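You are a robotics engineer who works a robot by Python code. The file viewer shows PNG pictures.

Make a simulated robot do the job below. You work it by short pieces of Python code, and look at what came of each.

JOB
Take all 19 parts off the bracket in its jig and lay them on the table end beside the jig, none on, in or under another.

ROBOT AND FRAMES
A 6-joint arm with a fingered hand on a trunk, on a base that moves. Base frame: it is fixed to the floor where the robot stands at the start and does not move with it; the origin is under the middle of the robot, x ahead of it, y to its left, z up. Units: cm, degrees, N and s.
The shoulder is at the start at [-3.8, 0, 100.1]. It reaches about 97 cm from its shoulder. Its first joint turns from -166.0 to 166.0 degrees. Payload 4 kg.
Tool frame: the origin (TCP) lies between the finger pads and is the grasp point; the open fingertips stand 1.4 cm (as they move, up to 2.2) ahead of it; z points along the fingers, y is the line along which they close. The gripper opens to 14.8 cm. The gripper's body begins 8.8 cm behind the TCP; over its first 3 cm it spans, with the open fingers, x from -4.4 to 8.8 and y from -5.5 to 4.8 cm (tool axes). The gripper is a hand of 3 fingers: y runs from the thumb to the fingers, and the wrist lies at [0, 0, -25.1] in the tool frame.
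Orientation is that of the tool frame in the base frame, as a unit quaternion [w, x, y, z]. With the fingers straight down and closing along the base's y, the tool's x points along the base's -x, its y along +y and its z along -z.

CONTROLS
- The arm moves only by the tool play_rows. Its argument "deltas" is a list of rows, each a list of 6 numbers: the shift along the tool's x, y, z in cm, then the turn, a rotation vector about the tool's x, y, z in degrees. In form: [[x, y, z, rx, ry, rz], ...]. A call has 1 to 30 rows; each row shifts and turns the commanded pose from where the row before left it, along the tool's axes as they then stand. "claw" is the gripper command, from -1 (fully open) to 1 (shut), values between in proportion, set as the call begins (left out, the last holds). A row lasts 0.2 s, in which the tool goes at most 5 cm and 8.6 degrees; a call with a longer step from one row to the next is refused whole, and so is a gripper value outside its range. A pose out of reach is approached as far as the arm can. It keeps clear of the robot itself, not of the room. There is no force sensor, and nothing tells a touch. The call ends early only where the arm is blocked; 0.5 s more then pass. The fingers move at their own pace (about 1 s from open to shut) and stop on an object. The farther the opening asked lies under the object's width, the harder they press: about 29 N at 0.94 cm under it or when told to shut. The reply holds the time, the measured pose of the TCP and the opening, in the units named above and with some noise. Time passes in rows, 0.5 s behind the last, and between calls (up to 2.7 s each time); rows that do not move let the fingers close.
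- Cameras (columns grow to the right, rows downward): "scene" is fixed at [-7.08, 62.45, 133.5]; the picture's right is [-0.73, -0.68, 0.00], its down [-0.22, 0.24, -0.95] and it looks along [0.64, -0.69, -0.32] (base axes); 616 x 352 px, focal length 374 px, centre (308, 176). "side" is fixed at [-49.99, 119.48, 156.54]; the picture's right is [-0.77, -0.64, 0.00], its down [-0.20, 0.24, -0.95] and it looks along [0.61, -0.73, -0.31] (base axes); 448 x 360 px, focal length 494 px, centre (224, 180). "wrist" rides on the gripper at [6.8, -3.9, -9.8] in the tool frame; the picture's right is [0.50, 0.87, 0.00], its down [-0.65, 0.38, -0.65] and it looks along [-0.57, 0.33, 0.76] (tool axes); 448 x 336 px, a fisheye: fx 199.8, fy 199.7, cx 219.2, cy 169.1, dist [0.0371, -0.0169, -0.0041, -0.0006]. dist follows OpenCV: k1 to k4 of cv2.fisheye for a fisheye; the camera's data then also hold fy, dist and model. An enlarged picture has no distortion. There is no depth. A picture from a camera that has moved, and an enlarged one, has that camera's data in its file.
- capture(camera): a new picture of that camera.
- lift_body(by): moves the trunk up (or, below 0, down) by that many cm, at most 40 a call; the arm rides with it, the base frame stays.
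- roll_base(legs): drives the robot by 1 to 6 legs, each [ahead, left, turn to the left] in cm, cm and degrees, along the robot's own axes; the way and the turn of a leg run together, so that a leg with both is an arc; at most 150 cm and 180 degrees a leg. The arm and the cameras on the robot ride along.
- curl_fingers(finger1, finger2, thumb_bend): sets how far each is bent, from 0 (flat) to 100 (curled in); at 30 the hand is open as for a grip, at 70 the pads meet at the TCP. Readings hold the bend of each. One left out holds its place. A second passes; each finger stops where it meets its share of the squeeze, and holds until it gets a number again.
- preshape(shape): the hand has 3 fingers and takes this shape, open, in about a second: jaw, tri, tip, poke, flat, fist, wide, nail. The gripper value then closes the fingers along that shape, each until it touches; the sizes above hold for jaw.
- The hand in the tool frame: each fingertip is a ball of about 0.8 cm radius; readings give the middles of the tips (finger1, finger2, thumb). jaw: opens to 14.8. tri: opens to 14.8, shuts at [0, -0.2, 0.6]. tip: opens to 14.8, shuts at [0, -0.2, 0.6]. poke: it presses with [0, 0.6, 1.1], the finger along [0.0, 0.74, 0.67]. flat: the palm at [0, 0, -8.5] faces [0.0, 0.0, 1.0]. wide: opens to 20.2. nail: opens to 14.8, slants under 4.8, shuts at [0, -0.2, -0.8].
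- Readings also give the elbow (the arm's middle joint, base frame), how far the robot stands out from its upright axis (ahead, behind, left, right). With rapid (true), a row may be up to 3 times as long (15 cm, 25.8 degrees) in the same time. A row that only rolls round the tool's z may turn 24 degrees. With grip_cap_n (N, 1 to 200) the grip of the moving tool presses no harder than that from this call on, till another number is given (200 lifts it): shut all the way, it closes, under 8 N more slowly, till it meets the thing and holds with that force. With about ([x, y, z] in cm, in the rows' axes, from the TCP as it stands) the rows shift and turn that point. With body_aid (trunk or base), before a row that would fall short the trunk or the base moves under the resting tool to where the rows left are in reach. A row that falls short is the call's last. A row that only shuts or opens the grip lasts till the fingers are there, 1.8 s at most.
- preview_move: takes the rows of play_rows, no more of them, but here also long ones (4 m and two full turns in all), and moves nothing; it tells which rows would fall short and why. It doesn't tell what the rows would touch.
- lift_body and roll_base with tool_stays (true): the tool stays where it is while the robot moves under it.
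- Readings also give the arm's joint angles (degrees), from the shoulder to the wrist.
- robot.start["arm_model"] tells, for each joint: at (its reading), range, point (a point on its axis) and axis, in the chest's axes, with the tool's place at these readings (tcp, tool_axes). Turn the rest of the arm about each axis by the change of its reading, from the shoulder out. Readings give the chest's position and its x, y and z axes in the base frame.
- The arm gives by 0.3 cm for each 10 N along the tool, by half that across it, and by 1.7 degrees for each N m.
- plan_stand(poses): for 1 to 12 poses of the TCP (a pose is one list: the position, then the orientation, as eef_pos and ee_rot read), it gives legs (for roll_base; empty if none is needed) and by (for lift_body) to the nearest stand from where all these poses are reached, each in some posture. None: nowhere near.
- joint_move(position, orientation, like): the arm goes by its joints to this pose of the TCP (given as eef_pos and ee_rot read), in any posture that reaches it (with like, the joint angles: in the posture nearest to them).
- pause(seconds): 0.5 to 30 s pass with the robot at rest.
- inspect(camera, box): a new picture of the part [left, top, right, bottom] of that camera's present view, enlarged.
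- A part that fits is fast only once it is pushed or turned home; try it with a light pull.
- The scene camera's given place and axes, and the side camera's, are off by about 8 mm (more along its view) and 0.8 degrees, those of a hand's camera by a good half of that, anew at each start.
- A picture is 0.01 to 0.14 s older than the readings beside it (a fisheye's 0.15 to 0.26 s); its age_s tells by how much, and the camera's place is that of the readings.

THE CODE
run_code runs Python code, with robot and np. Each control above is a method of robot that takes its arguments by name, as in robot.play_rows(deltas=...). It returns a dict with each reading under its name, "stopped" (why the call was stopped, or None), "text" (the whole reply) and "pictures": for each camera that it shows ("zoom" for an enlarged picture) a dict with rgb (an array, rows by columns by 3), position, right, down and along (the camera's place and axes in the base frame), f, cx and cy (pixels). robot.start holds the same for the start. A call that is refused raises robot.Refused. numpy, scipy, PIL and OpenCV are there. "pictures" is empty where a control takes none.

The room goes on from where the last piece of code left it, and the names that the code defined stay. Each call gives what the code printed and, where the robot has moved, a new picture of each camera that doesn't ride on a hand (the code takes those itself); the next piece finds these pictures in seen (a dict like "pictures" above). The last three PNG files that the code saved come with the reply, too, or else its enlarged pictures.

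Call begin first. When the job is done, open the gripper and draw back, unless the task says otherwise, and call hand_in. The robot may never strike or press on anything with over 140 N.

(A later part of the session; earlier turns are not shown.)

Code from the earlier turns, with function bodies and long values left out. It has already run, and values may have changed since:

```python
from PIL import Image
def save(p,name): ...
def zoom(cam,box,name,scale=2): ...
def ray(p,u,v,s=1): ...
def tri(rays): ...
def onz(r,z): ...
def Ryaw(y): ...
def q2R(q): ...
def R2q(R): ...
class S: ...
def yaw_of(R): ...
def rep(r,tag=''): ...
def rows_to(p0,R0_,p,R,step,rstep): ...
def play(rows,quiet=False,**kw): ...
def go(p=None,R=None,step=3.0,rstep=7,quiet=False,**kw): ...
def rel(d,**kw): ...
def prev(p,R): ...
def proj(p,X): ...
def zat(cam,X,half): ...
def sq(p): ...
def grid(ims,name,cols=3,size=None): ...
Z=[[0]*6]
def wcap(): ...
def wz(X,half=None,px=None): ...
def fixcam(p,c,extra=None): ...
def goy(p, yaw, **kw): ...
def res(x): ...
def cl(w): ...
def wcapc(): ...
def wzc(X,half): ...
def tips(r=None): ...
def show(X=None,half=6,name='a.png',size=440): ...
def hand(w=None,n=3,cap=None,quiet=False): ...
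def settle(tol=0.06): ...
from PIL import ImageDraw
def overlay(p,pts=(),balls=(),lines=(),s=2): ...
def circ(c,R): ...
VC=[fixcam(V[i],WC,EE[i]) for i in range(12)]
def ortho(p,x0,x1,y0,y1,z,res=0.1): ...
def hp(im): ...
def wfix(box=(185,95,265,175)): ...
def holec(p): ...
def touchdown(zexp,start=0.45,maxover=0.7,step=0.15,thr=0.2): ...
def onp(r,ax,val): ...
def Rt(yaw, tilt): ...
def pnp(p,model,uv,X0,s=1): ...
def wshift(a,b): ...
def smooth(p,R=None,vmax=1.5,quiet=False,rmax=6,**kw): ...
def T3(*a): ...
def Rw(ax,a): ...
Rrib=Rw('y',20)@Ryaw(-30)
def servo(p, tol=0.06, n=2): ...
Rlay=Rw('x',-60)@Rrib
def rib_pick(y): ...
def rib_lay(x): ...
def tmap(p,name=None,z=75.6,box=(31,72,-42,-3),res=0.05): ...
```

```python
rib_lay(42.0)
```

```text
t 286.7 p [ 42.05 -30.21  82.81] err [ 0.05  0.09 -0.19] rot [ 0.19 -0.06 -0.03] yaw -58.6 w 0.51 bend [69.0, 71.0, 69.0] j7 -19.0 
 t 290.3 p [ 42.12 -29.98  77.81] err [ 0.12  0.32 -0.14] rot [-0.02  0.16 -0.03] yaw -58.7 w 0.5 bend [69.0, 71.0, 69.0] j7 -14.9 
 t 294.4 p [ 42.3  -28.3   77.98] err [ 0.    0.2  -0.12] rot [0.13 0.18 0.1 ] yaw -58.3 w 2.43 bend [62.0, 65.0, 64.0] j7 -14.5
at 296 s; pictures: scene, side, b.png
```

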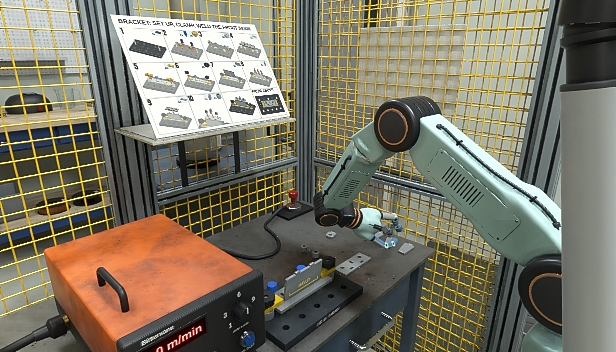

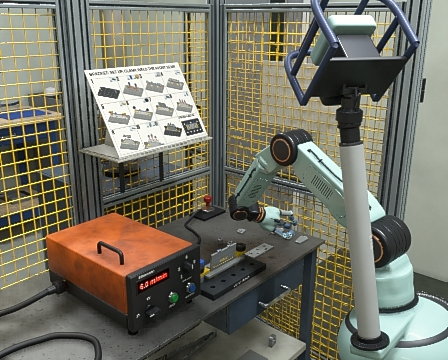

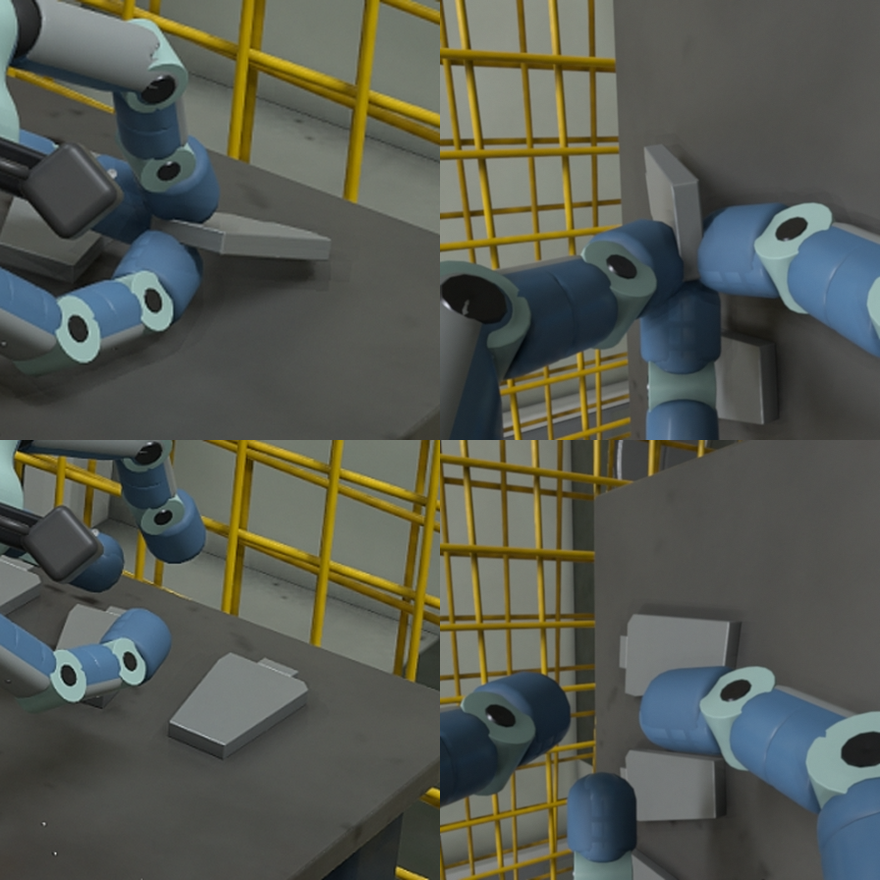

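```python
smooth([46,-20,94],Ryaw(-30),vmax=3,rmax=7);S.yaw=-30
goy([45.88,8.04,90],-90,claw=cl(3.6))
go([45.88,8.04,84.6],step=1.0);settle();rep(S.last)
a=wzc(S.p,6)['rgb']
hand(None,n=6,cap=25)
rel([0,0,0.4],step=0.2);print(S.last['fingertips'])
rel([0,0,1.0],step=0.3);print(S.last['fingertips'])
show(S.p-[0,0,2],half=8)
```

```text
t 299.5 p [ 45.98 -19.94  93.8 ] err [-0.02  0.06 -0.2 ] rot [ 0.   -0.   -0.02] yaw -30.0 w 2.31 bend [64.0, 65.0, 64.0] j7 -85.6 
 t 302.0 p [45.91  8.23 90.17] err [0.03 0.19 0.17] rot [-0.   -0.   -0.16] yaw -90.2 w 3.74 bend [60.0, 60.0, 60.0] j7 11.6 
 t 303.6 p [45.99  8.19 84.53] err [ 0.11  0.15 -0.07] rot [ 0.32 -0.    0.  ] yaw -90.0 w 3.74 bend [60.0, 60.0, 60.0] j7 11.3 
 t 304.1 p [45.99  8.19 84.57] err [ 0.11  0.15 -0.03] rot [ 0.32 -0.    0.  ] yaw -90.0 w 3.74 bend [60.0, 60.0, 60.0] j7 11.3 
 t 307.1 p [46.01  8.2  84.56] err [ 0.13  0.16 -0.04] rot [ 0.32 -0.16  0.  ] yaw -90.0 w 0.74 bend [71.0, 71.0, 66.0] j7 11.3 
tips tool [[0.43, 0.19, 0.51], [-0.6, 0.19, 0.52], [0.08, -1.37, 0.54]]
tips world [[46.2, 8.63, 84.05], [46.2, 7.6, 84.04], [44.64, 8.28, 84.02]]
 t 308.0 p [46.01  8.14 84.97] err [ 0.13  0.1  -0.03] rot [ 0.32 -0.16  0.  ] yaw -90.0 w 0.74 bend [71.0, 71.0, 66.0] j7 11.3 
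[[0.43, 0.19, 0.51], [-0.6, 0.19, 0.52], [0.08, -1.37, 0.54]]
 t 309.7 p [45.89  7.99 85.99] err [ 0.01 -0.05 -0.01] rot [ 0.32 -0.16  0.  ] yaw -90.0 w 0.74 bend [71.0, 71.0, 66.0] j7 11.1 
[[0.43, 0.19, 0.51], [-0.6, 0.19, 0.52], [0.08, -1.37, 0.54]]
at 310 s; pictures: scene, side, a.png
```

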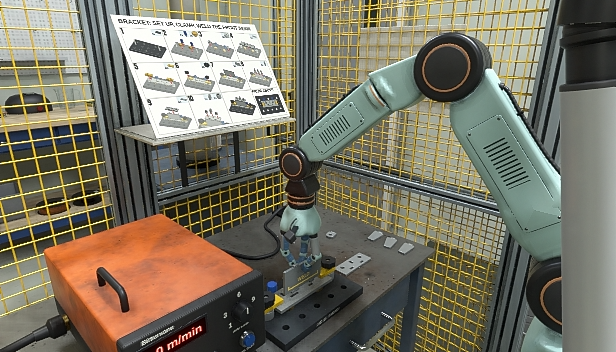

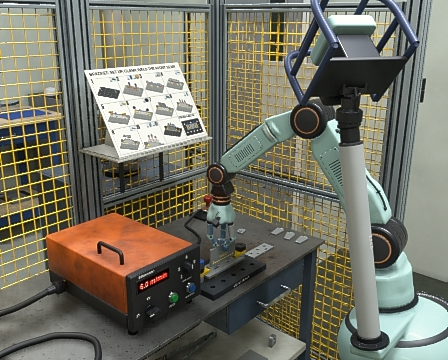

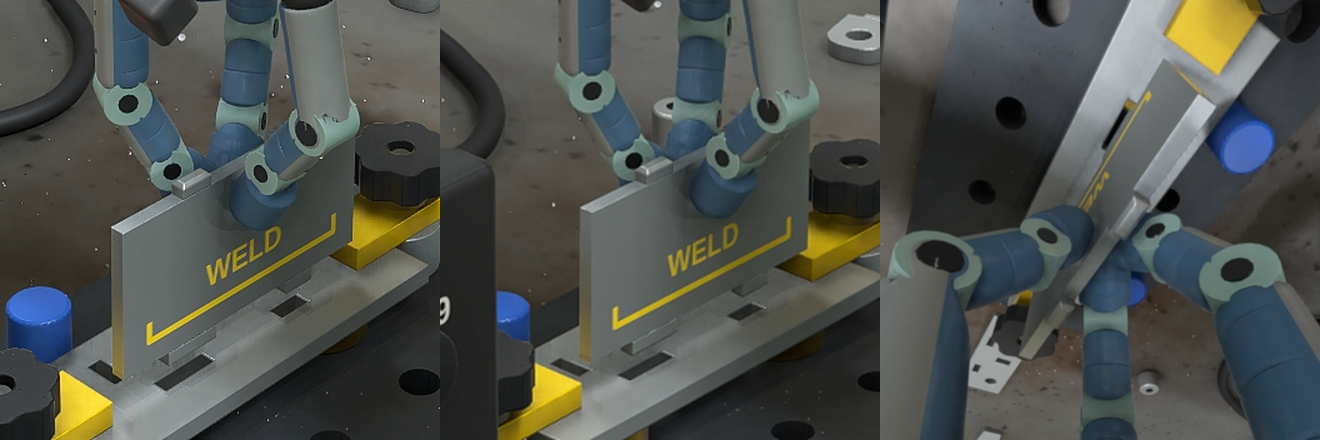

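```python
smooth(S.p+[0,0,6],vmax=1.5,quiet=True)
smooth([56,-20,91],Ryaw(-10),vmax=2.5,rmax=6);S.yaw=-10
print(prev([62.5,-31,78.2],Rt(0,58)))
smooth([62.5,-30.8,83],Rt(0,58),vmax=2,rmax=6);print(S.last['fingertips'])
smooth([62.5,-30.8,79.3],vmax=1,quiet=True);settle()
show(S.p+[0,-2,-1.5],half=8,name='b.png')
hit=touchdown(78.4,maxover=0.4)
show(S.p+[0,-2,-1.5],half=8)
```

```text
t 316.3 p [ 55.99 -19.86  90.96] err [-0.01  0.14 -0.04] rot [ 0.23 -0.02  0.02] yaw -10.0 w 0.74 bend [71.0, 71.0, 66.0] j7 -100.8 
every row is in reach
fingertips at the last pose, as now bent (base frame): [[62.1, -31.2, 77.6], [63.1, -31.2, 77.6], [62.5, -32.0, 79.0]]
 t 320.0 p [ 62.51 -30.76  82.98] err [ 0.01  0.04 -0.02] rot [ 0.1  0.  -0. ] yaw -0.0 w 0.71 bend [71.0, 71.0, 66.0] j7 -64.9 
[[0.4, 0.37, 0.53], [-0.6, 0.19, 0.52], [0.08, -1.37, 0.54]]
touch False [(78.85, 78.66), (78.7, 78.51), (78.55, 78.52), (78.4, 78.24), (78.25, 78.08), (78.1, 78.06), (77.95, 77.89)] [[0.43, 0.18, 0.54], [-0.63, 0.25, 0.5], [0.02, -1.3, 0.51]]
at 328 s; pictures: scene, side, b.png, a.png
```

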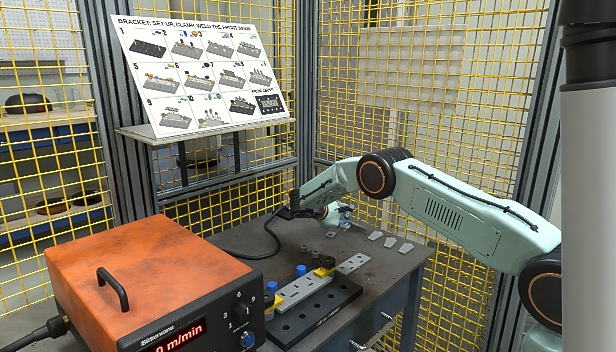

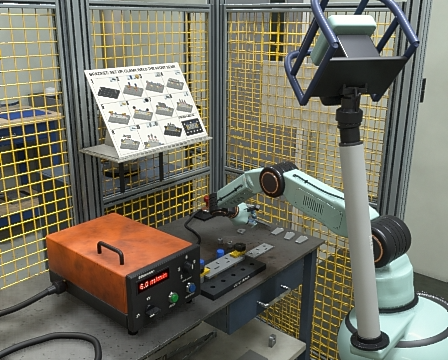

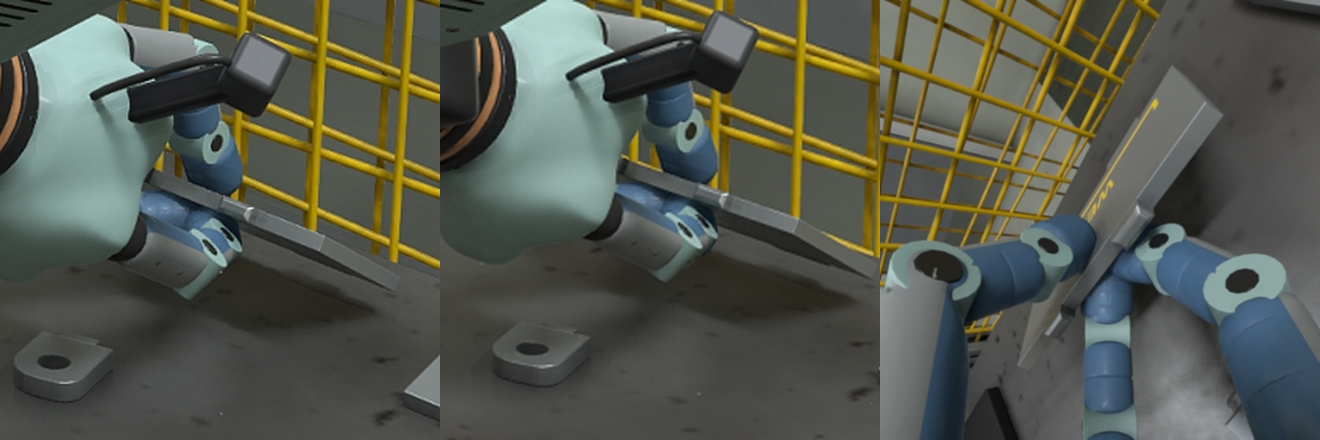

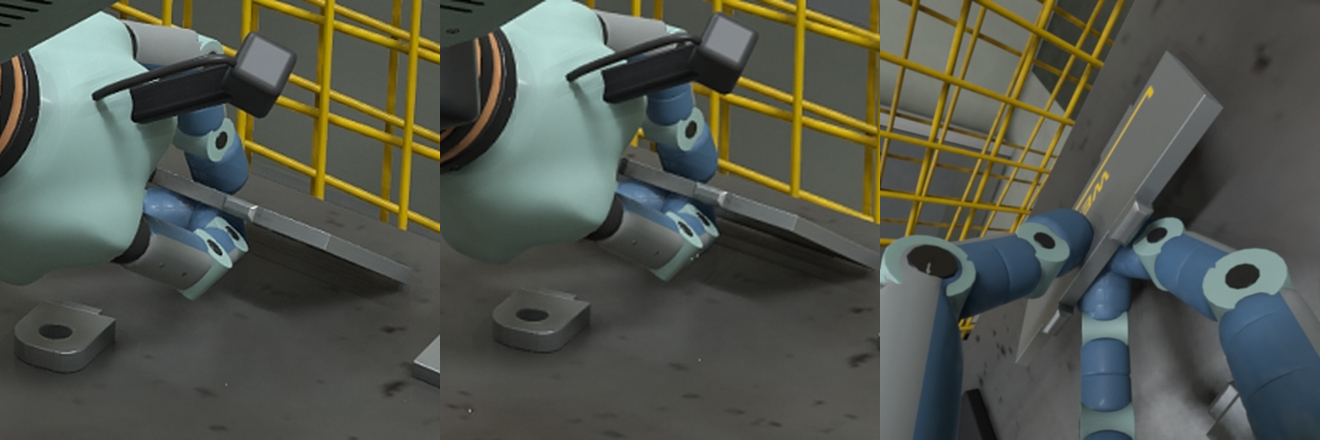

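```python
C=[62,-32,76.5]
hand(2.6,n=4)
ims=[sq(zat('scene',C,8)),wzc(C,8)['rgb']]
go(S.p+[0,2.2,0.15],step=0.25);settle()
ims+=[sq(zat('scene',C,8)),wzc(C,8)['rgb']]
grid(ims,'a.png',cols=2)
```

```text
t 329.4 p [ 62.31 -30.68  77.74] err [-0.19  0.12 -0.21] rot [ 0.1  0.  -0. ] yaw -0.0 w 2.77 bend [61.0, 62.0, 63.0] j7 -61.5 
tips tool [[2.14, 1.06, 0.57], [-2.01, 1.18, 0.55], [-0.03, -2.11, 0.62]]
tips world [[60.17, -30.6, 76.54], [64.32, -30.52, 76.45], [62.34, -32.33, 79.2]]
 t 331.9 p [ 62.38 -28.5   77.99] err [-0.12  0.1  -0.11] rot [-0.15  0.1  -0.06] yaw 0.1 w 2.54 bend [63.0, 63.0, 63.0] j7 -60.3
at 332 s; pictures: scene, side, a.png
```

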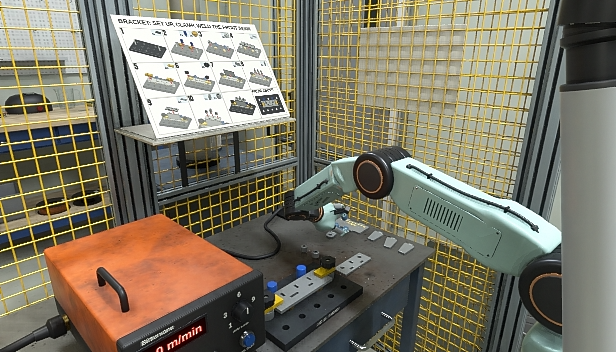

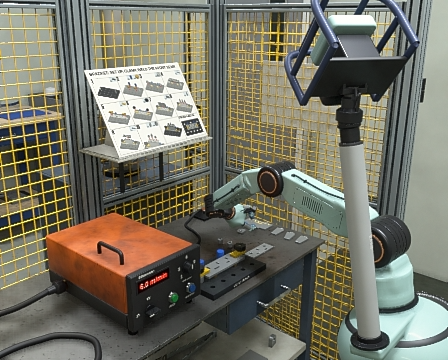

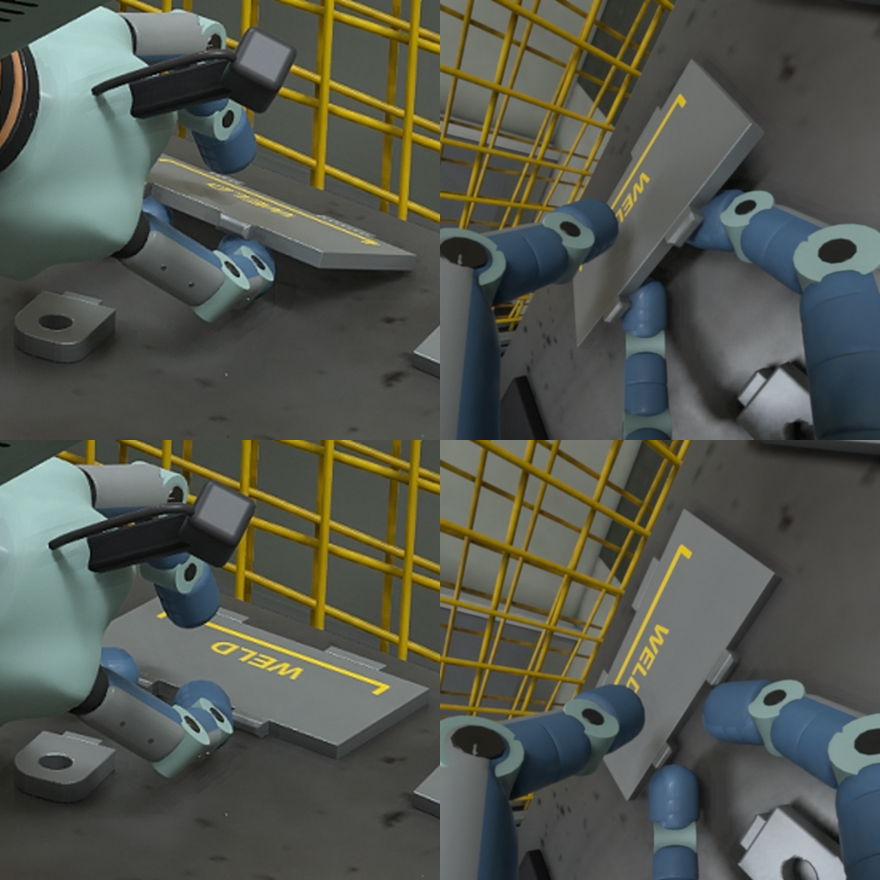

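```python
rel([0,0.5,5],step=1.2,quiet=True)
smooth([55,-22,96],Ryaw(0),vmax=3,rmax=7,claw=-1);S.yaw=0;S.last=robot.pause(seconds=0.6)
tmap(wcapc(),'b.png')
KV=[]
for p,y in (([46.3,-5,88],45),([45,-2.5,88],-30),([46.3,-1,88],-120),([48,-2.5,88],-210)):
    goy(p,y,claw=cl(10));S.last=robot.pause(seconds=0.6);KV.append(wzc([46.33,-2.45,81.5],4.5))
grid([v['rgb'] for v in KV]+[sq(zat('scene',[46,-2,80.5],4.5)),sq(zat('side',[46,-2,80.5],4.5))],'a.png',size=448)
```

```text
t 336.9 p [ 55.   -21.81  95.83] err [-0.    0.19 -0.17] rot [ 0.   -0.   -0.11] yaw -0.1 w 14.76 bend [30.0, 30.0, 30.0] j7 -112.6 
 t 339.4 p [46.36 -4.99 87.75] err [ 0.06  0.01 -0.25] rot [-0.26  0.02 -0.18] yaw 44.8 w 9.98 bend [43.0, 43.0, 43.0] j7 -141.4 
 t 342.3 p [44.9  -2.21 87.91] err [-0.1   0.29 -0.09] rot [ 0.09  0.33 -0.38] yaw -30.4 w 9.98 bend [43.0, 43.0, 43.0] j7 -63.2 
 t 345.7 p [46.37 -0.89 87.83] err [ 0.07  0.11 -0.17] rot [-0.02  0.26 -0.25] yaw -120.3 w 9.98 bend [43.0, 43.0, 43.0] j7 28.9 
 t 349.0 p [48.03 -2.4  87.84] err [ 0.03  0.1  -0.16] rot [ 0.25  0.05 -0.13] yaw 149.9 w 9.98 bend [43.0, 43.0, 43.0] j7 116.7
at 350 s; pictures: scene, side, b.png, a.png
```

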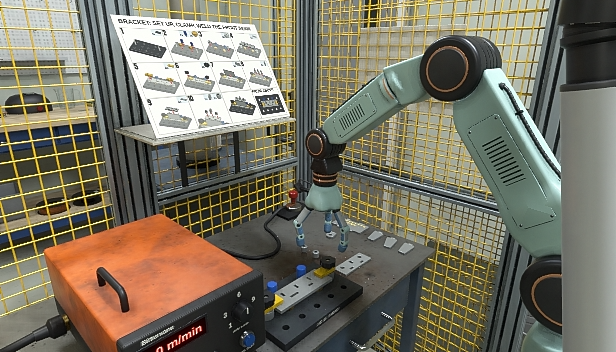

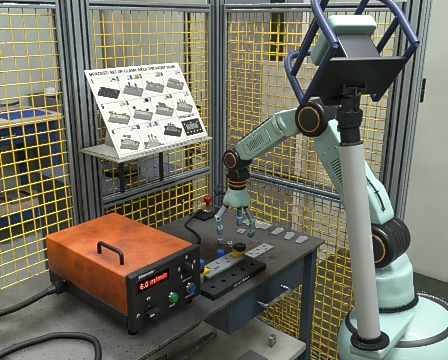

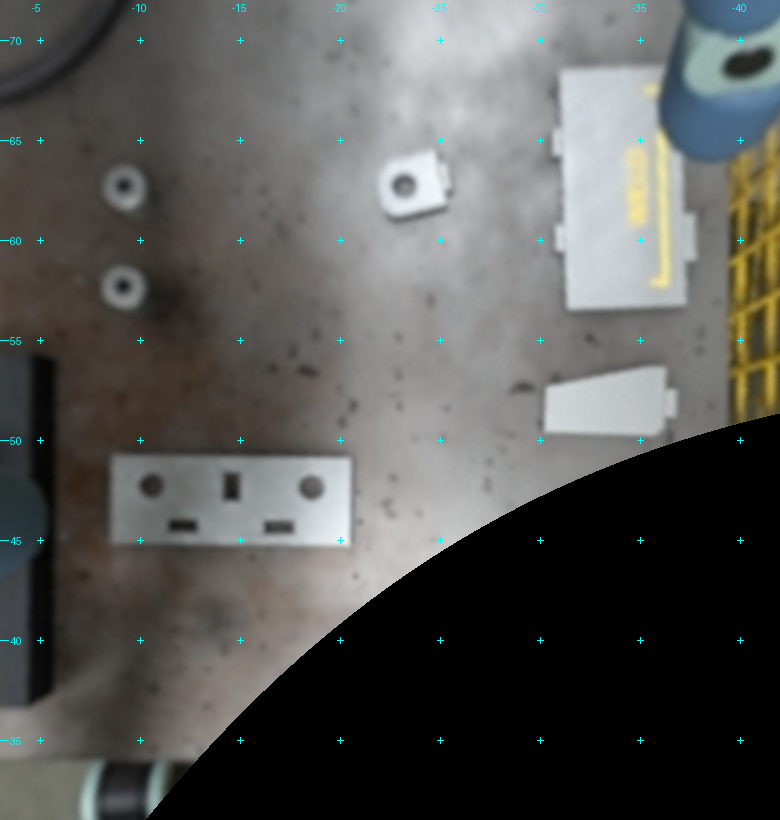

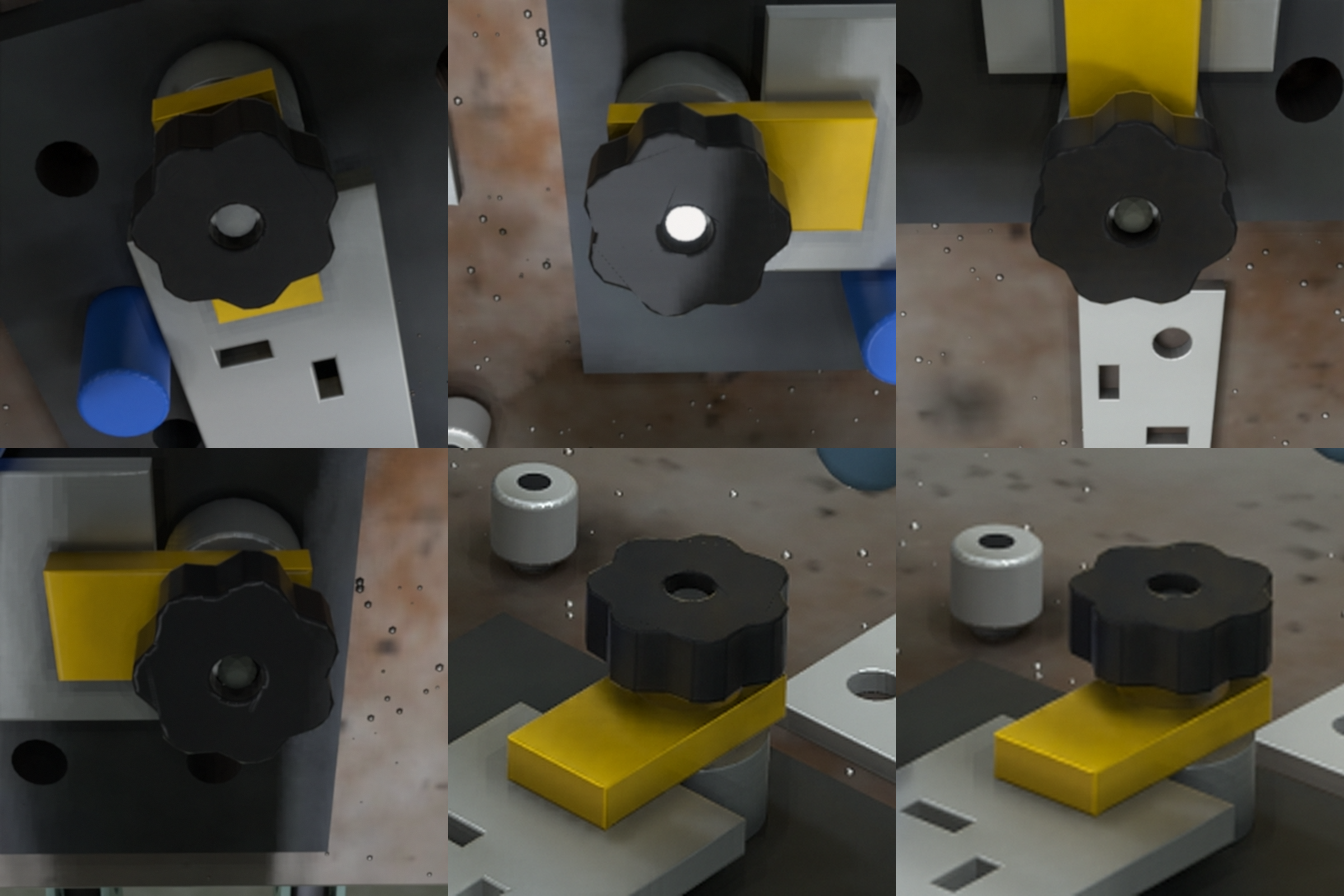

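```python
def K3(*a): return tri([ray(KV[i],u%448,v%448) for i,u,v in a])
print('hole',K3((0,237,226),(1,685,229),(2,1134,221),(3,240,678)))
print('stud',K3((0,237,219),(1,685,222),(2,1134,214),(3,237,671)))
print('strap inner front top',K3((0,324,301),(1,877,118),(3,59,681)))
print('strap inner back top',K3((0,219,323),(1,864,229),(3,45,571)))
print('strap outer front top',K3((0,275,91),(1,608,122)))
for uv in ((790,226),(592,186),(592,270),(672,315)): print(onz(ray(KV[1],uv[0]-448,uv[1]),82.45))
print('bp',K3((0,374,186),(1,768,19),(3,None or 155,720)) )
# welder wall from the earlier views
for i in (1,4,7,10):
    im,ok=ortho(VC[i],34,60,14,32,77.0)
Image.fromarray(np.hstack([np.array(Image.fromarray(VC[i]['rgb']).resize((672,672))) for i in (1,7)])).save('a.png')
```

```text
hole (array([46.35, -2.44, 82.31]), array([0.04, 0.03, 0.1 , 0.09]))
stud (array([46.34, -2.42, 82.04]), array([0.05, 0.03, 0.1 , 0.07]))
strap inner front top (array([45.04,  1.54, 80.23]), array([0.01, 0.02, 0.01]))
strap inner back top (array([47.63,  1.55, 80.19]), array([0.03, 0.08, 0.05]))
strap outer front top (array([45.04, -4.  , 80.2 ]), array([0.01, 0.01]))
[46.27 -0.38 82.45]
[45.35 -4.2  82.45]
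[47.21 -4.34 82.45]
[48.35 -2.73 82.45]
bp (array([43.35, -0.61, 79.23]), array([0.04, 0.09, 0.12]))
at 350 s; pictures: a.png
```

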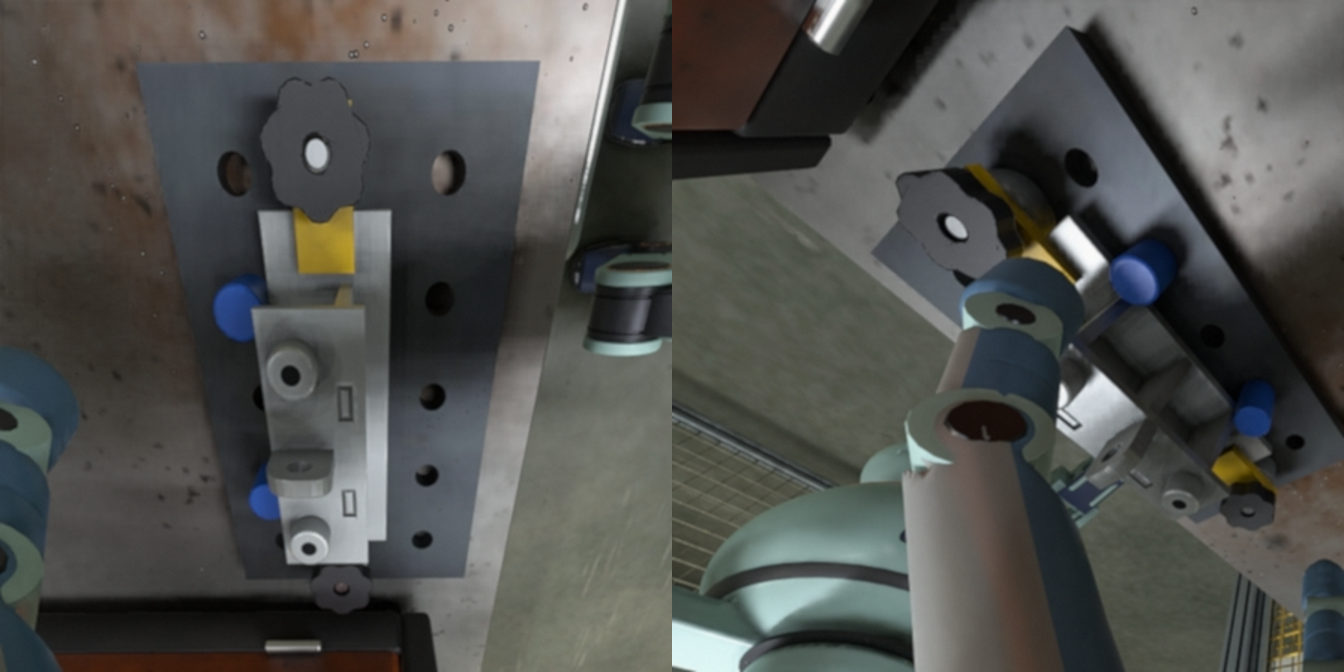

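```python
KR=np.array([46.35,-2.44])
goy([*KR,86],-250,claw=cl(5.8))
go([*KR,82.35],step=1.0);settle();rep(S.last)
hand(None,n=6,cap=20)
def ktop(K,z,half=4.0,p=None):
    p=p or wzc([*K,z],half+1);return ortho(p,K[0]-half,K[0]+half,K[1]-half,K[1]+half,z,0.02)[0]
ims=[ktop(KR,82.35),sq(zat('scene',[*KR,81],4))]
goy(S.p,-230,rstep=4);print(S.last['fingertips'])
goy(S.p,-210,rstep=4);settle();rep(S.last);print(S.last['fingertips'])
ims+=[ktop(KR,82.35),sq(zat('scene',[*KR,81],4))]
grid(ims,'a.png',cols=2)
```

```text
t 351.0 p [46.39 -2.25 85.78] err [ 0.04  0.19 -0.22] rot [-0.19  0.13 -0.05] yaw 110.0 w 5.68 bend [55.0, 55.0, 54.0] j7 157.2 
 t 352.2 p [46.42 -2.37 82.33] err [ 0.07  0.07 -0.02] rot [-0.22  0.29  0.11] yaw 110.1 w 5.75 bend [55.0, 54.0, 54.0] j7 156.9 
 t 352.7 p [46.41 -2.38 82.36] err [0.06 0.06 0.01] rot [-0.19  0.13  0.11] yaw 110.1 w 5.75 bend [55.0, 54.0, 54.0] j7 156.9 
 t 355.1 p [46.4  -2.4  82.32] err [ 0.05  0.04 -0.03] rot [-0.19  0.13  0.11] yaw 110.1 w 3.31 bend [61.0, 62.0, 61.0] j7 157.0 
tips tool [[2.09, 1.18, 0.6], [-2.06, 1.23, 0.67], [0.01, -2.51, 0.55]]
tips world [[46.01, -4.77, 81.73], [44.54, -0.89, 81.65], [48.76, -1.55, 81.76]]
 t 356.4 p [46.37 -2.38 82.3 ] err [ 0.02  0.06 -0.05] rot [-0.01  0.26 -0.31] yaw 129.7 w 3.36 bend [61.0, 62.0, 61.0] j7 137.0 
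[[2.09, 1.18, 0.6], [-2.1, 1.21, 0.53], [0.01, -2.51, 0.55]]
 t 357.7 p [46.38 -2.4  82.31] err [ 0.03  0.04 -0.04] rot [ 0.    0.   -0.38] yaw 149.6 w 3.36 bend [61.0, 62.0, 61.0] j7 116.9 
 t 358.2 p [46.38 -2.4  82.31] err [ 0.03  0.04 -0.04] rot [ 0.    0.   -0.38] yaw 149.6 w 3.36 bend [61.0, 62.0, 61.0] j7 117.0 
[[2.09, 1.18, 0.6], [-2.18, 1.27, 0.66], [0.01, -2.51, 0.55]]
at 358 s; pictures: scene, side, a.png
```

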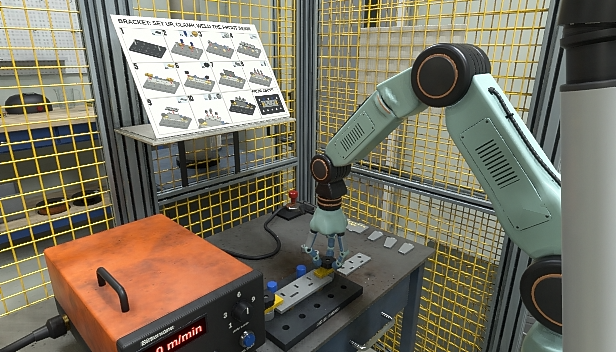

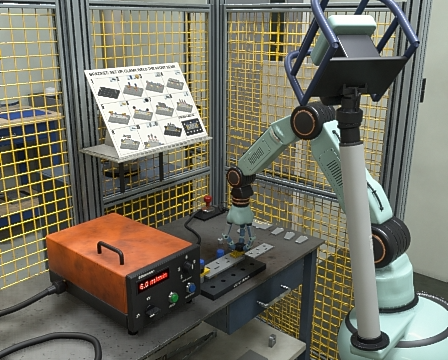

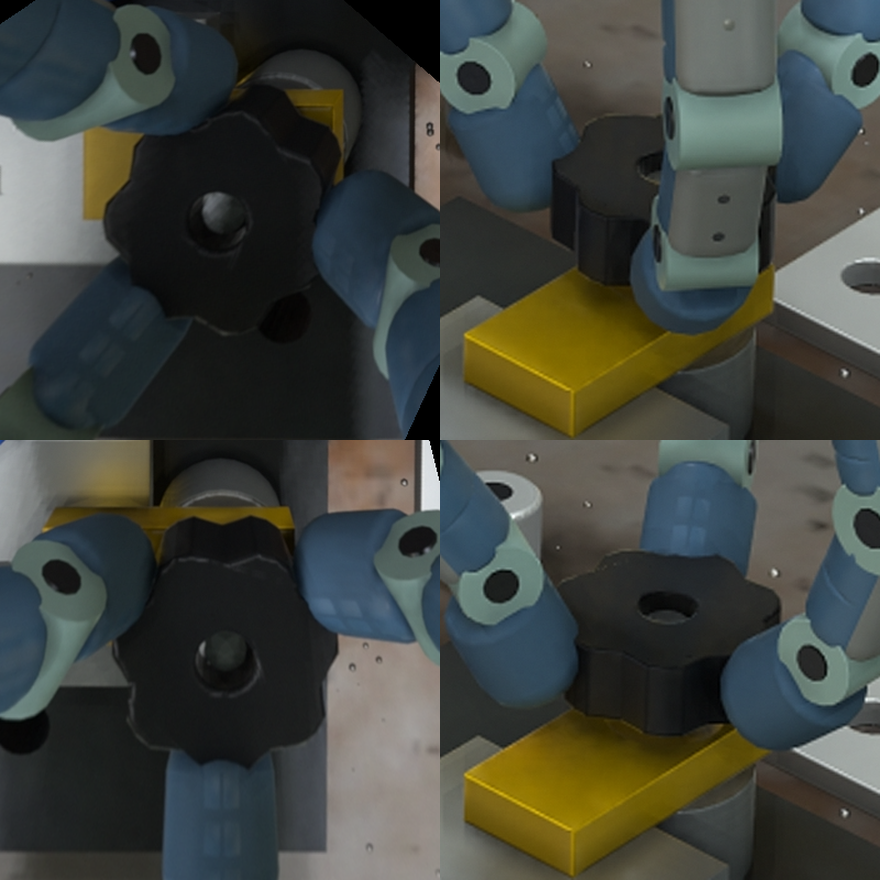

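```python
def spin(yaw,dz=0,rate=12,quiet=False,**kw):
    d=yaw-S.yaw;n=max(1,int(np.ceil(abs(d)/rate)))
    if dz!=0 and abs(d)/n>8.5: n=int(np.ceil(abs(d)/8.5))
    rows=[[0,0,float(-dz/n),0,0,float(-d/n)] for i in range(n)]
    r=play(rows+Z,quiet=quiet,**kw);S.yaw=yaw;return r
ims=[]
for y in (-150,-90,-30):
    r=spin(y);print(r['fingertips'])
    e=r['eef_pos'][2]-S.p[2]
    if e>0.15: rel([0,0,e])
    ims.append(wzc([*KR,82.4],4)['rgb'])
ims.append(sq(zat('scene',[*KR,81],4)))
grid(ims,'a.png',cols=2)
```

```text
t 359.8 p [46.27 -2.46 82.16] err [-0.08 -0.02 -0.19] rot [ 0.25 -0.05 -0.2 ] yaw -150.2 w 3.39 bend [61.0, 62.0, 61.0] j7 56.4 
[[2.09, 1.18, 0.6], [-2.04, 1.24, 0.54], [0.01, -2.51, 0.55]]
 t 361.3 p [46.31 -2.47 82.15] err [-0.04 -0.03 -0.2 ] rot [0.08 0.08 0.16] yaw -89.8 w 3.38 bend [62.0, 62.0, 61.0] j7 -3.6 
[[2.11, 1.26, 0.5], [-2.04, 1.24, 0.54], [0.01, -2.51, 0.55]]
 t 362.8 p [46.43 -2.4  82.47] err [0.08 0.04 0.12] rot [-0.11  0.03  0.2 ] yaw -29.8 w 3.38 bend [62.0, 62.0, 61.0] j7 -63.2 
[[2.1, 1.11, 0.54], [-2.02, 1.18, 0.54], [0.01, -2.51, 0.55]]
at 363 s; pictures: scene, side, a.png
```

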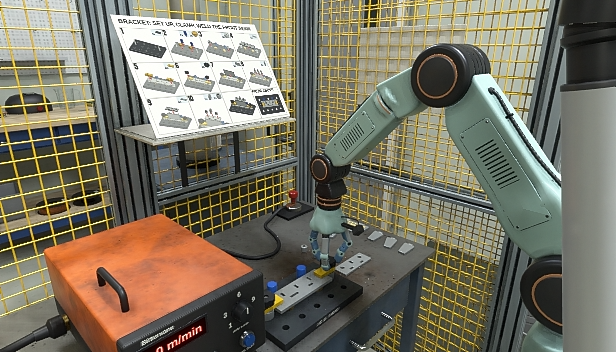

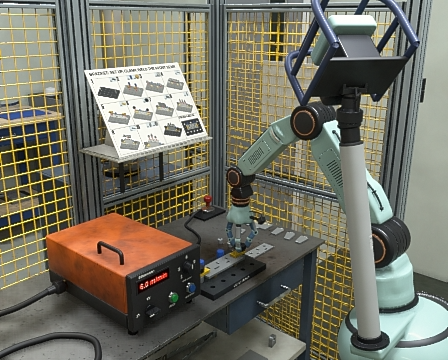

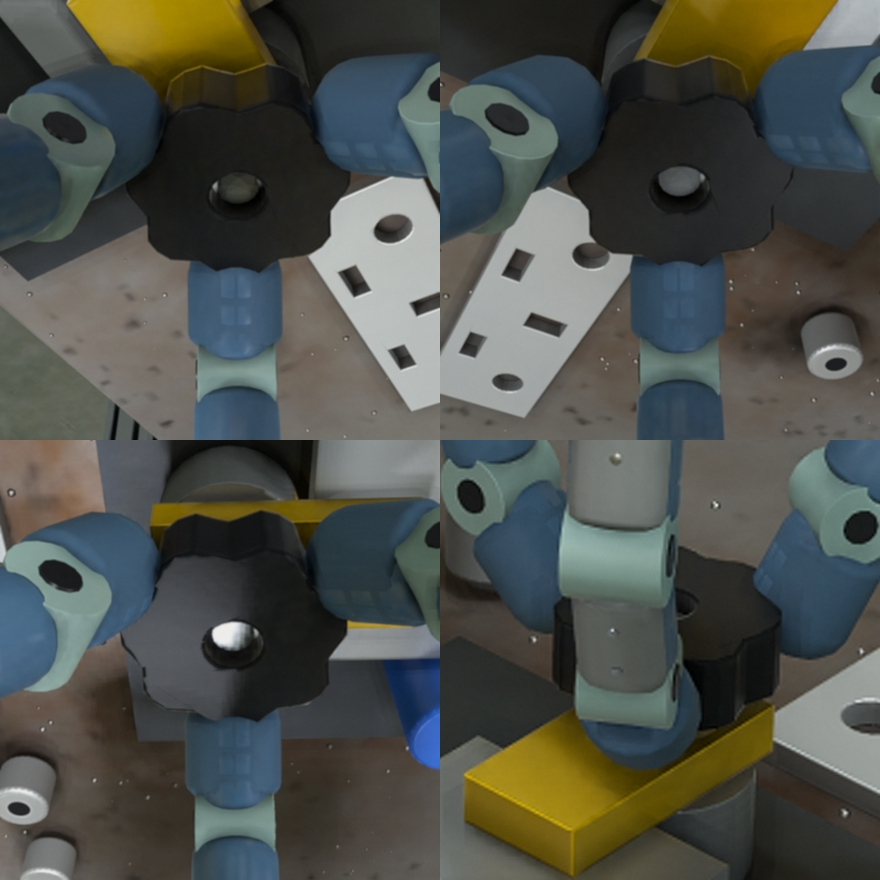

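```python
r=spin(20);r=spin(70);settle();z0=S.last['eef_pos'][2]
rel([0,0,0.2],quiet=True);settle();rep(S.last)
rel([0,0,0.2],quiet=True);settle();rep(S.last);print(S.last['fingertips'])
show([*KR,81.5],half=4)
```

```text
t 364.2 p [46.44 -2.4  82.48] err [0.09 0.04 0.13] rot [-0.02  0.11  0.28] yaw 20.3 w 3.38 bend [62.0, 62.0, 61.0] j7 -113.5 
 t 365.5 p [46.45 -2.37 82.51] err [0.1  0.07 0.16] rot [ 0.07 -0.09  0.05] yaw 70.0 w 3.39 bend [61.0, 62.0, 61.0] j7 -163.4 
 t 367.6 p [46.38 -2.28 82.36] err [ 0.03  0.16 -0.19] rot [ 0.07 -0.09 -0.2 ] yaw 69.8 w 3.34 bend [61.0, 62.0, 61.0] j7 -163.3 
 t 368.8 p [46.39 -2.29 82.38] err [ 0.04  0.15 -0.37] rot [ 0.07 -0.09 -0.2 ] yaw 69.8 w 3.31 bend [61.0, 62.0, 61.0] j7 -163.3 
[[2.08, 1.22, 0.62], [-1.98, 1.14, 0.6], [0.04, -2.35, 0.5]]
at 369 s; pictures: scene, side, a.png
```

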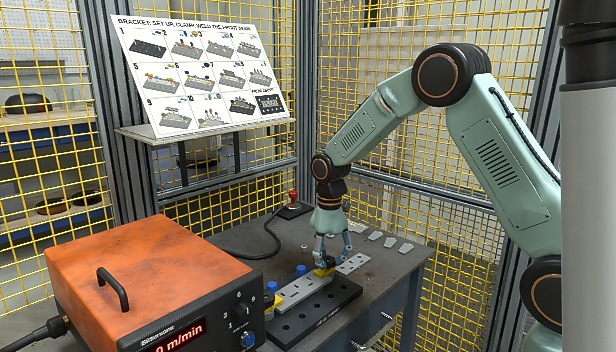

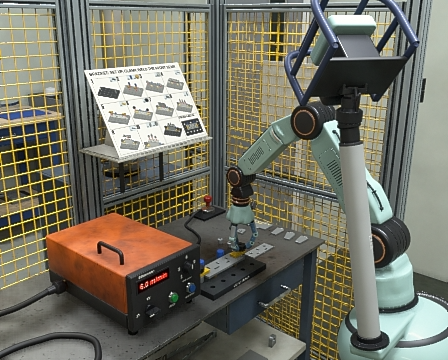

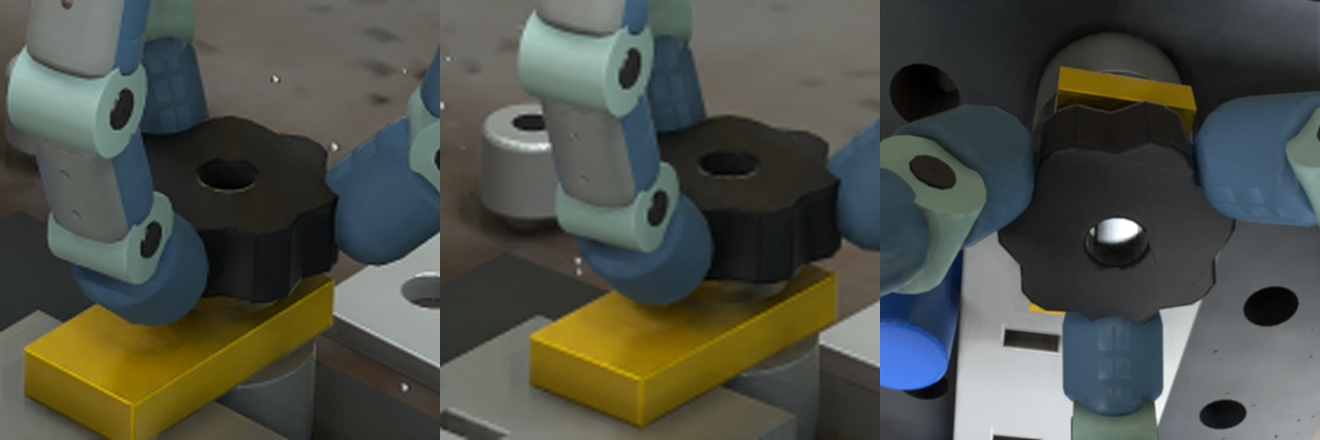

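```python
S.kz=82.46;S.kturn=320
def stroke(K,y0=-250,y1=70,pitch=0.125,pull=0.3,w=5.6):
    go([*K,S.kz],quiet=True)
    hand(w,n=3,quiet=True)
    spin(y0,rate=22,quiet=True)
    hand(None,n=4,cap=20,quiet=True);z0=S.last['eef_pos'][2];w0=S.last['gripper_width']
    dz=pitch*(y1-y0)/360
    spin((y0+y1)/2,rate=16,quiet=True);rel([0,0,dz],quiet=True);spin(y1,rate=16,quiet=True)
    S.kz+=dz;S.kturn+=y1-y0;z1=S.last['eef_pos'][2]
    im=sq(zat('scene',[*K,81.5],4))
    rel([0,0,pull],quiet=True);settle();z2=S.last['eef_pos'][2]
    print('turns %.2f kz %.2f w %.2f z0 %.2f z1 %.2f pulled %.2f err %.2f'%(S.kturn/360,S.kz,w0,z0,z1,z2,z2-S.p[2]),S.last['fingertips'])
    return z2-S.p[2],im
ims=[]
for i in range(3):
    e,im=stroke(KR);ims.append(im)
    if e>-0.1: break
ims.append(wzc([*KR,82.6],4)['rgb'])
grid(ims,'a.png',cols=2)
```

```text
turns 1.78 kz 82.57 w 3.61 z0 82.34 z1 82.54 pulled 82.64 err -0.23 [[2.13, 1.17, 0.64], [-2.12, 1.2, 0.46], [-0.04, -2.41, 0.55]]
turns 2.67 kz 82.68 w 3.51 z0 82.43 z1 82.50 pulled 82.54 err -0.44 [[2.25, 1.21, 0.59], [-1.98, 1.2, 0.53], [-0.01, -2.33, 0.58]]
turns 3.56 kz 82.79 w 3.06 z0 82.59 z1 82.58 pulled 82.99 err -0.10 [[2.25, 1.23, 0.58], [-2.12, 1.13, 0.48], [0.0, -2.31, 0.61]]
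at 411 s; pictures: scene, side, a.png
```

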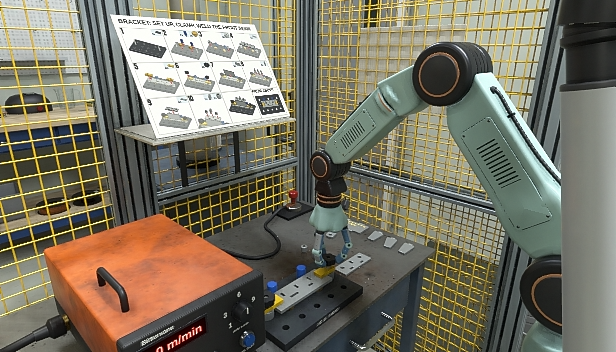

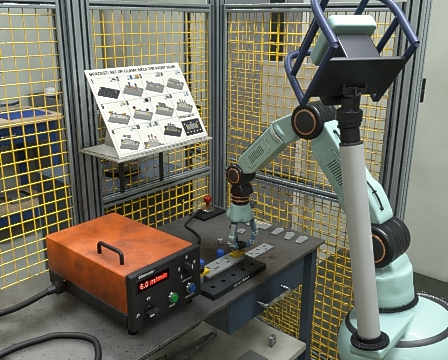

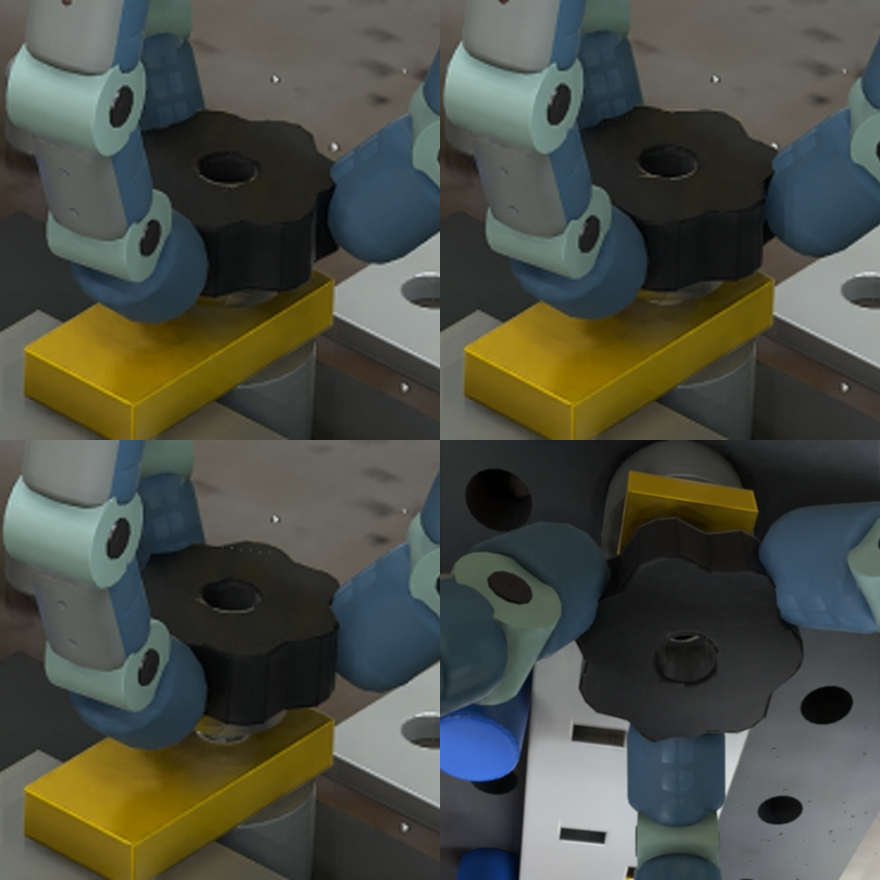

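```python
for i in range(5):
    rel([0,0,0.3],quiet=True);settle();rep(S.last)
    if S.last['eef_pos'][2]-S.p[2]<-0.35: break
print(S.last['fingertips'])
show([*KR,82],half=4.5)
```

```text
t 412.2 p [46.35 -2.3  83.23] err [ 0.    0.14 -0.16] rot [-0.09 -0.07  0.21] yaw 70.2 w 3.05 bend [61.0, 62.0, 63.0] j7 -163.3 
 t 413.3 p [46.32 -2.23 83.45] err [-0.03  0.21 -0.24] rot [-0.09 -0.07  0.21] yaw 70.2 w 3.05 bend [61.0, 62.0, 63.0] j7 -163.3 
 t 414.5 p [46.29 -2.41 83.81] err [-0.06  0.03 -0.18] rot [0.   0.   0.21] yaw 70.2 w 3.09 bend [61.0, 62.0, 62.0] j7 -163.4 
 t 415.5 p [46.43 -2.37 84.15] err [ 0.08  0.07 -0.14] rot [0.   0.   0.21] yaw 70.2 w 3.09 bend [61.0, 62.0, 62.0] j7 -163.5 
 t 416.6 p [46.39 -2.42 84.54] err [ 0.04  0.02 -0.05] rot [0.   0.   0.21] yaw 70.2 w 3.13 bend [61.0, 62.0, 62.0] j7 -163.5 
[[2.17, 1.23, 0.68], [-2.11, 1.25, 0.49], [-0.03, -2.31, 0.65]]
at 417 s; pictures: scene, side, a.png
```

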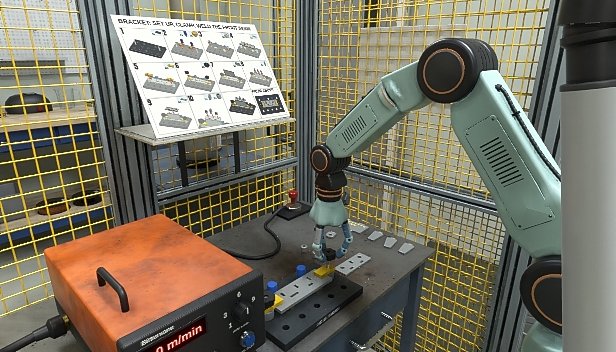

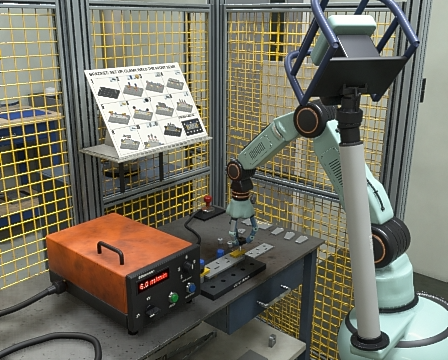

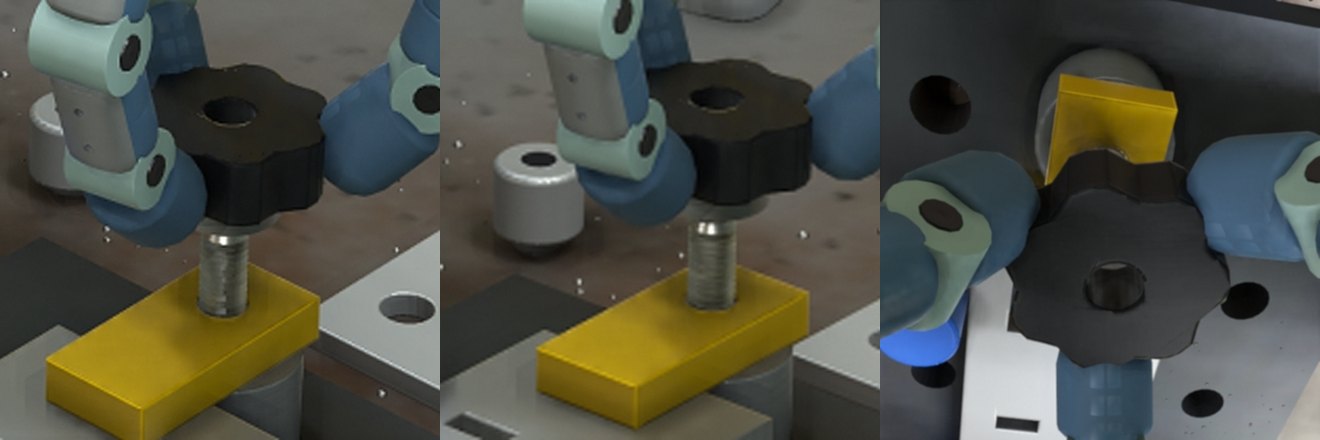

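```python
smooth(S.p+[0,0,3.5],quiet=True)
goy([55,-12,88],0,step=2.5,quiet=True)
smooth([64.8,-16.5,82],vmax=2)
if touchdown(77.35):
    hand(5.4,n=4,quiet=True)
    rel([0,0,3.5],step=1);show([64.8,-16.5,76],half=7,name='b.png')
    rel([0,0,8],quiet=True)
    WV=[]
    for p,y in (([46,8,92],30),([40,14,99],-30),([50,15,99],-210)):
        goy(p,y,claw=cl(6));S.last=robot.pause(seconds=0.6);WV.append(wzc([46,23,85],14))
    grid([v['rgb'] for v in WV],'a.png',size=448)
```

```text
t 422.2 p [ 64.77 -16.42  81.76] err [-0.03  0.08 -0.24] rot [-0.11  0.11  0.34] yaw 0.3 w 3.12 bend [61.0, 62.0, 62.0] j7 -104.7 
touch True [(77.8, 77.78), (77.65, 77.53), (77.5, 77.39), (77.35, 77.21), (77.2, 77.16), (77.05, 77.13), (76.9, 77.07), (76.75, 77.05)] [[2.2, 1.18, 0.68], [-2.05, 1.21, 0.55], [-0.08, -2.2, 0.66]]
 t 433.8 p [ 64.81 -16.29  80.54] err [0.01 0.21 0.03] rot [-0.11 -0.    0.34] yaw 0.3 w 5.41 bend [55.0, 55.0, 55.0] j7 -104.6 
 t 437.6 p [45.92  8.04 92.08] err [-0.08  0.04  0.08] rot [ 0.03 -0.11  0.13] yaw 30.1 w 5.92 bend [54.0, 54.0, 54.0] j7 -108.9 
 t 440.1 p [40.05 14.19 98.96] err [ 0.05  0.19 -0.04] rot [-0.06 -0.22  0.34] yaw -29.7 w 5.92 bend [54.0, 54.0, 54.0] j7 -38.3 
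 t 443.6 p [44.95 14.6  98.9 ] err [-0.05  0.1  -0.1 ] rot [ 0.16 -0.04  0.26] yaw -119.7 w 5.92 bend [54.0, 54.0, 54.0] j7 49.4 
 t 446.4 p [49.88 15.1  99.07] err [-0.12  0.1   0.07] rot [0.06 0.22 0.2 ] yaw 150.2 w 5.92 bend [54.0, 54.0, 54.0] j7 138.0
at 447 s; pictures: scene, side, b.png, a.png
```

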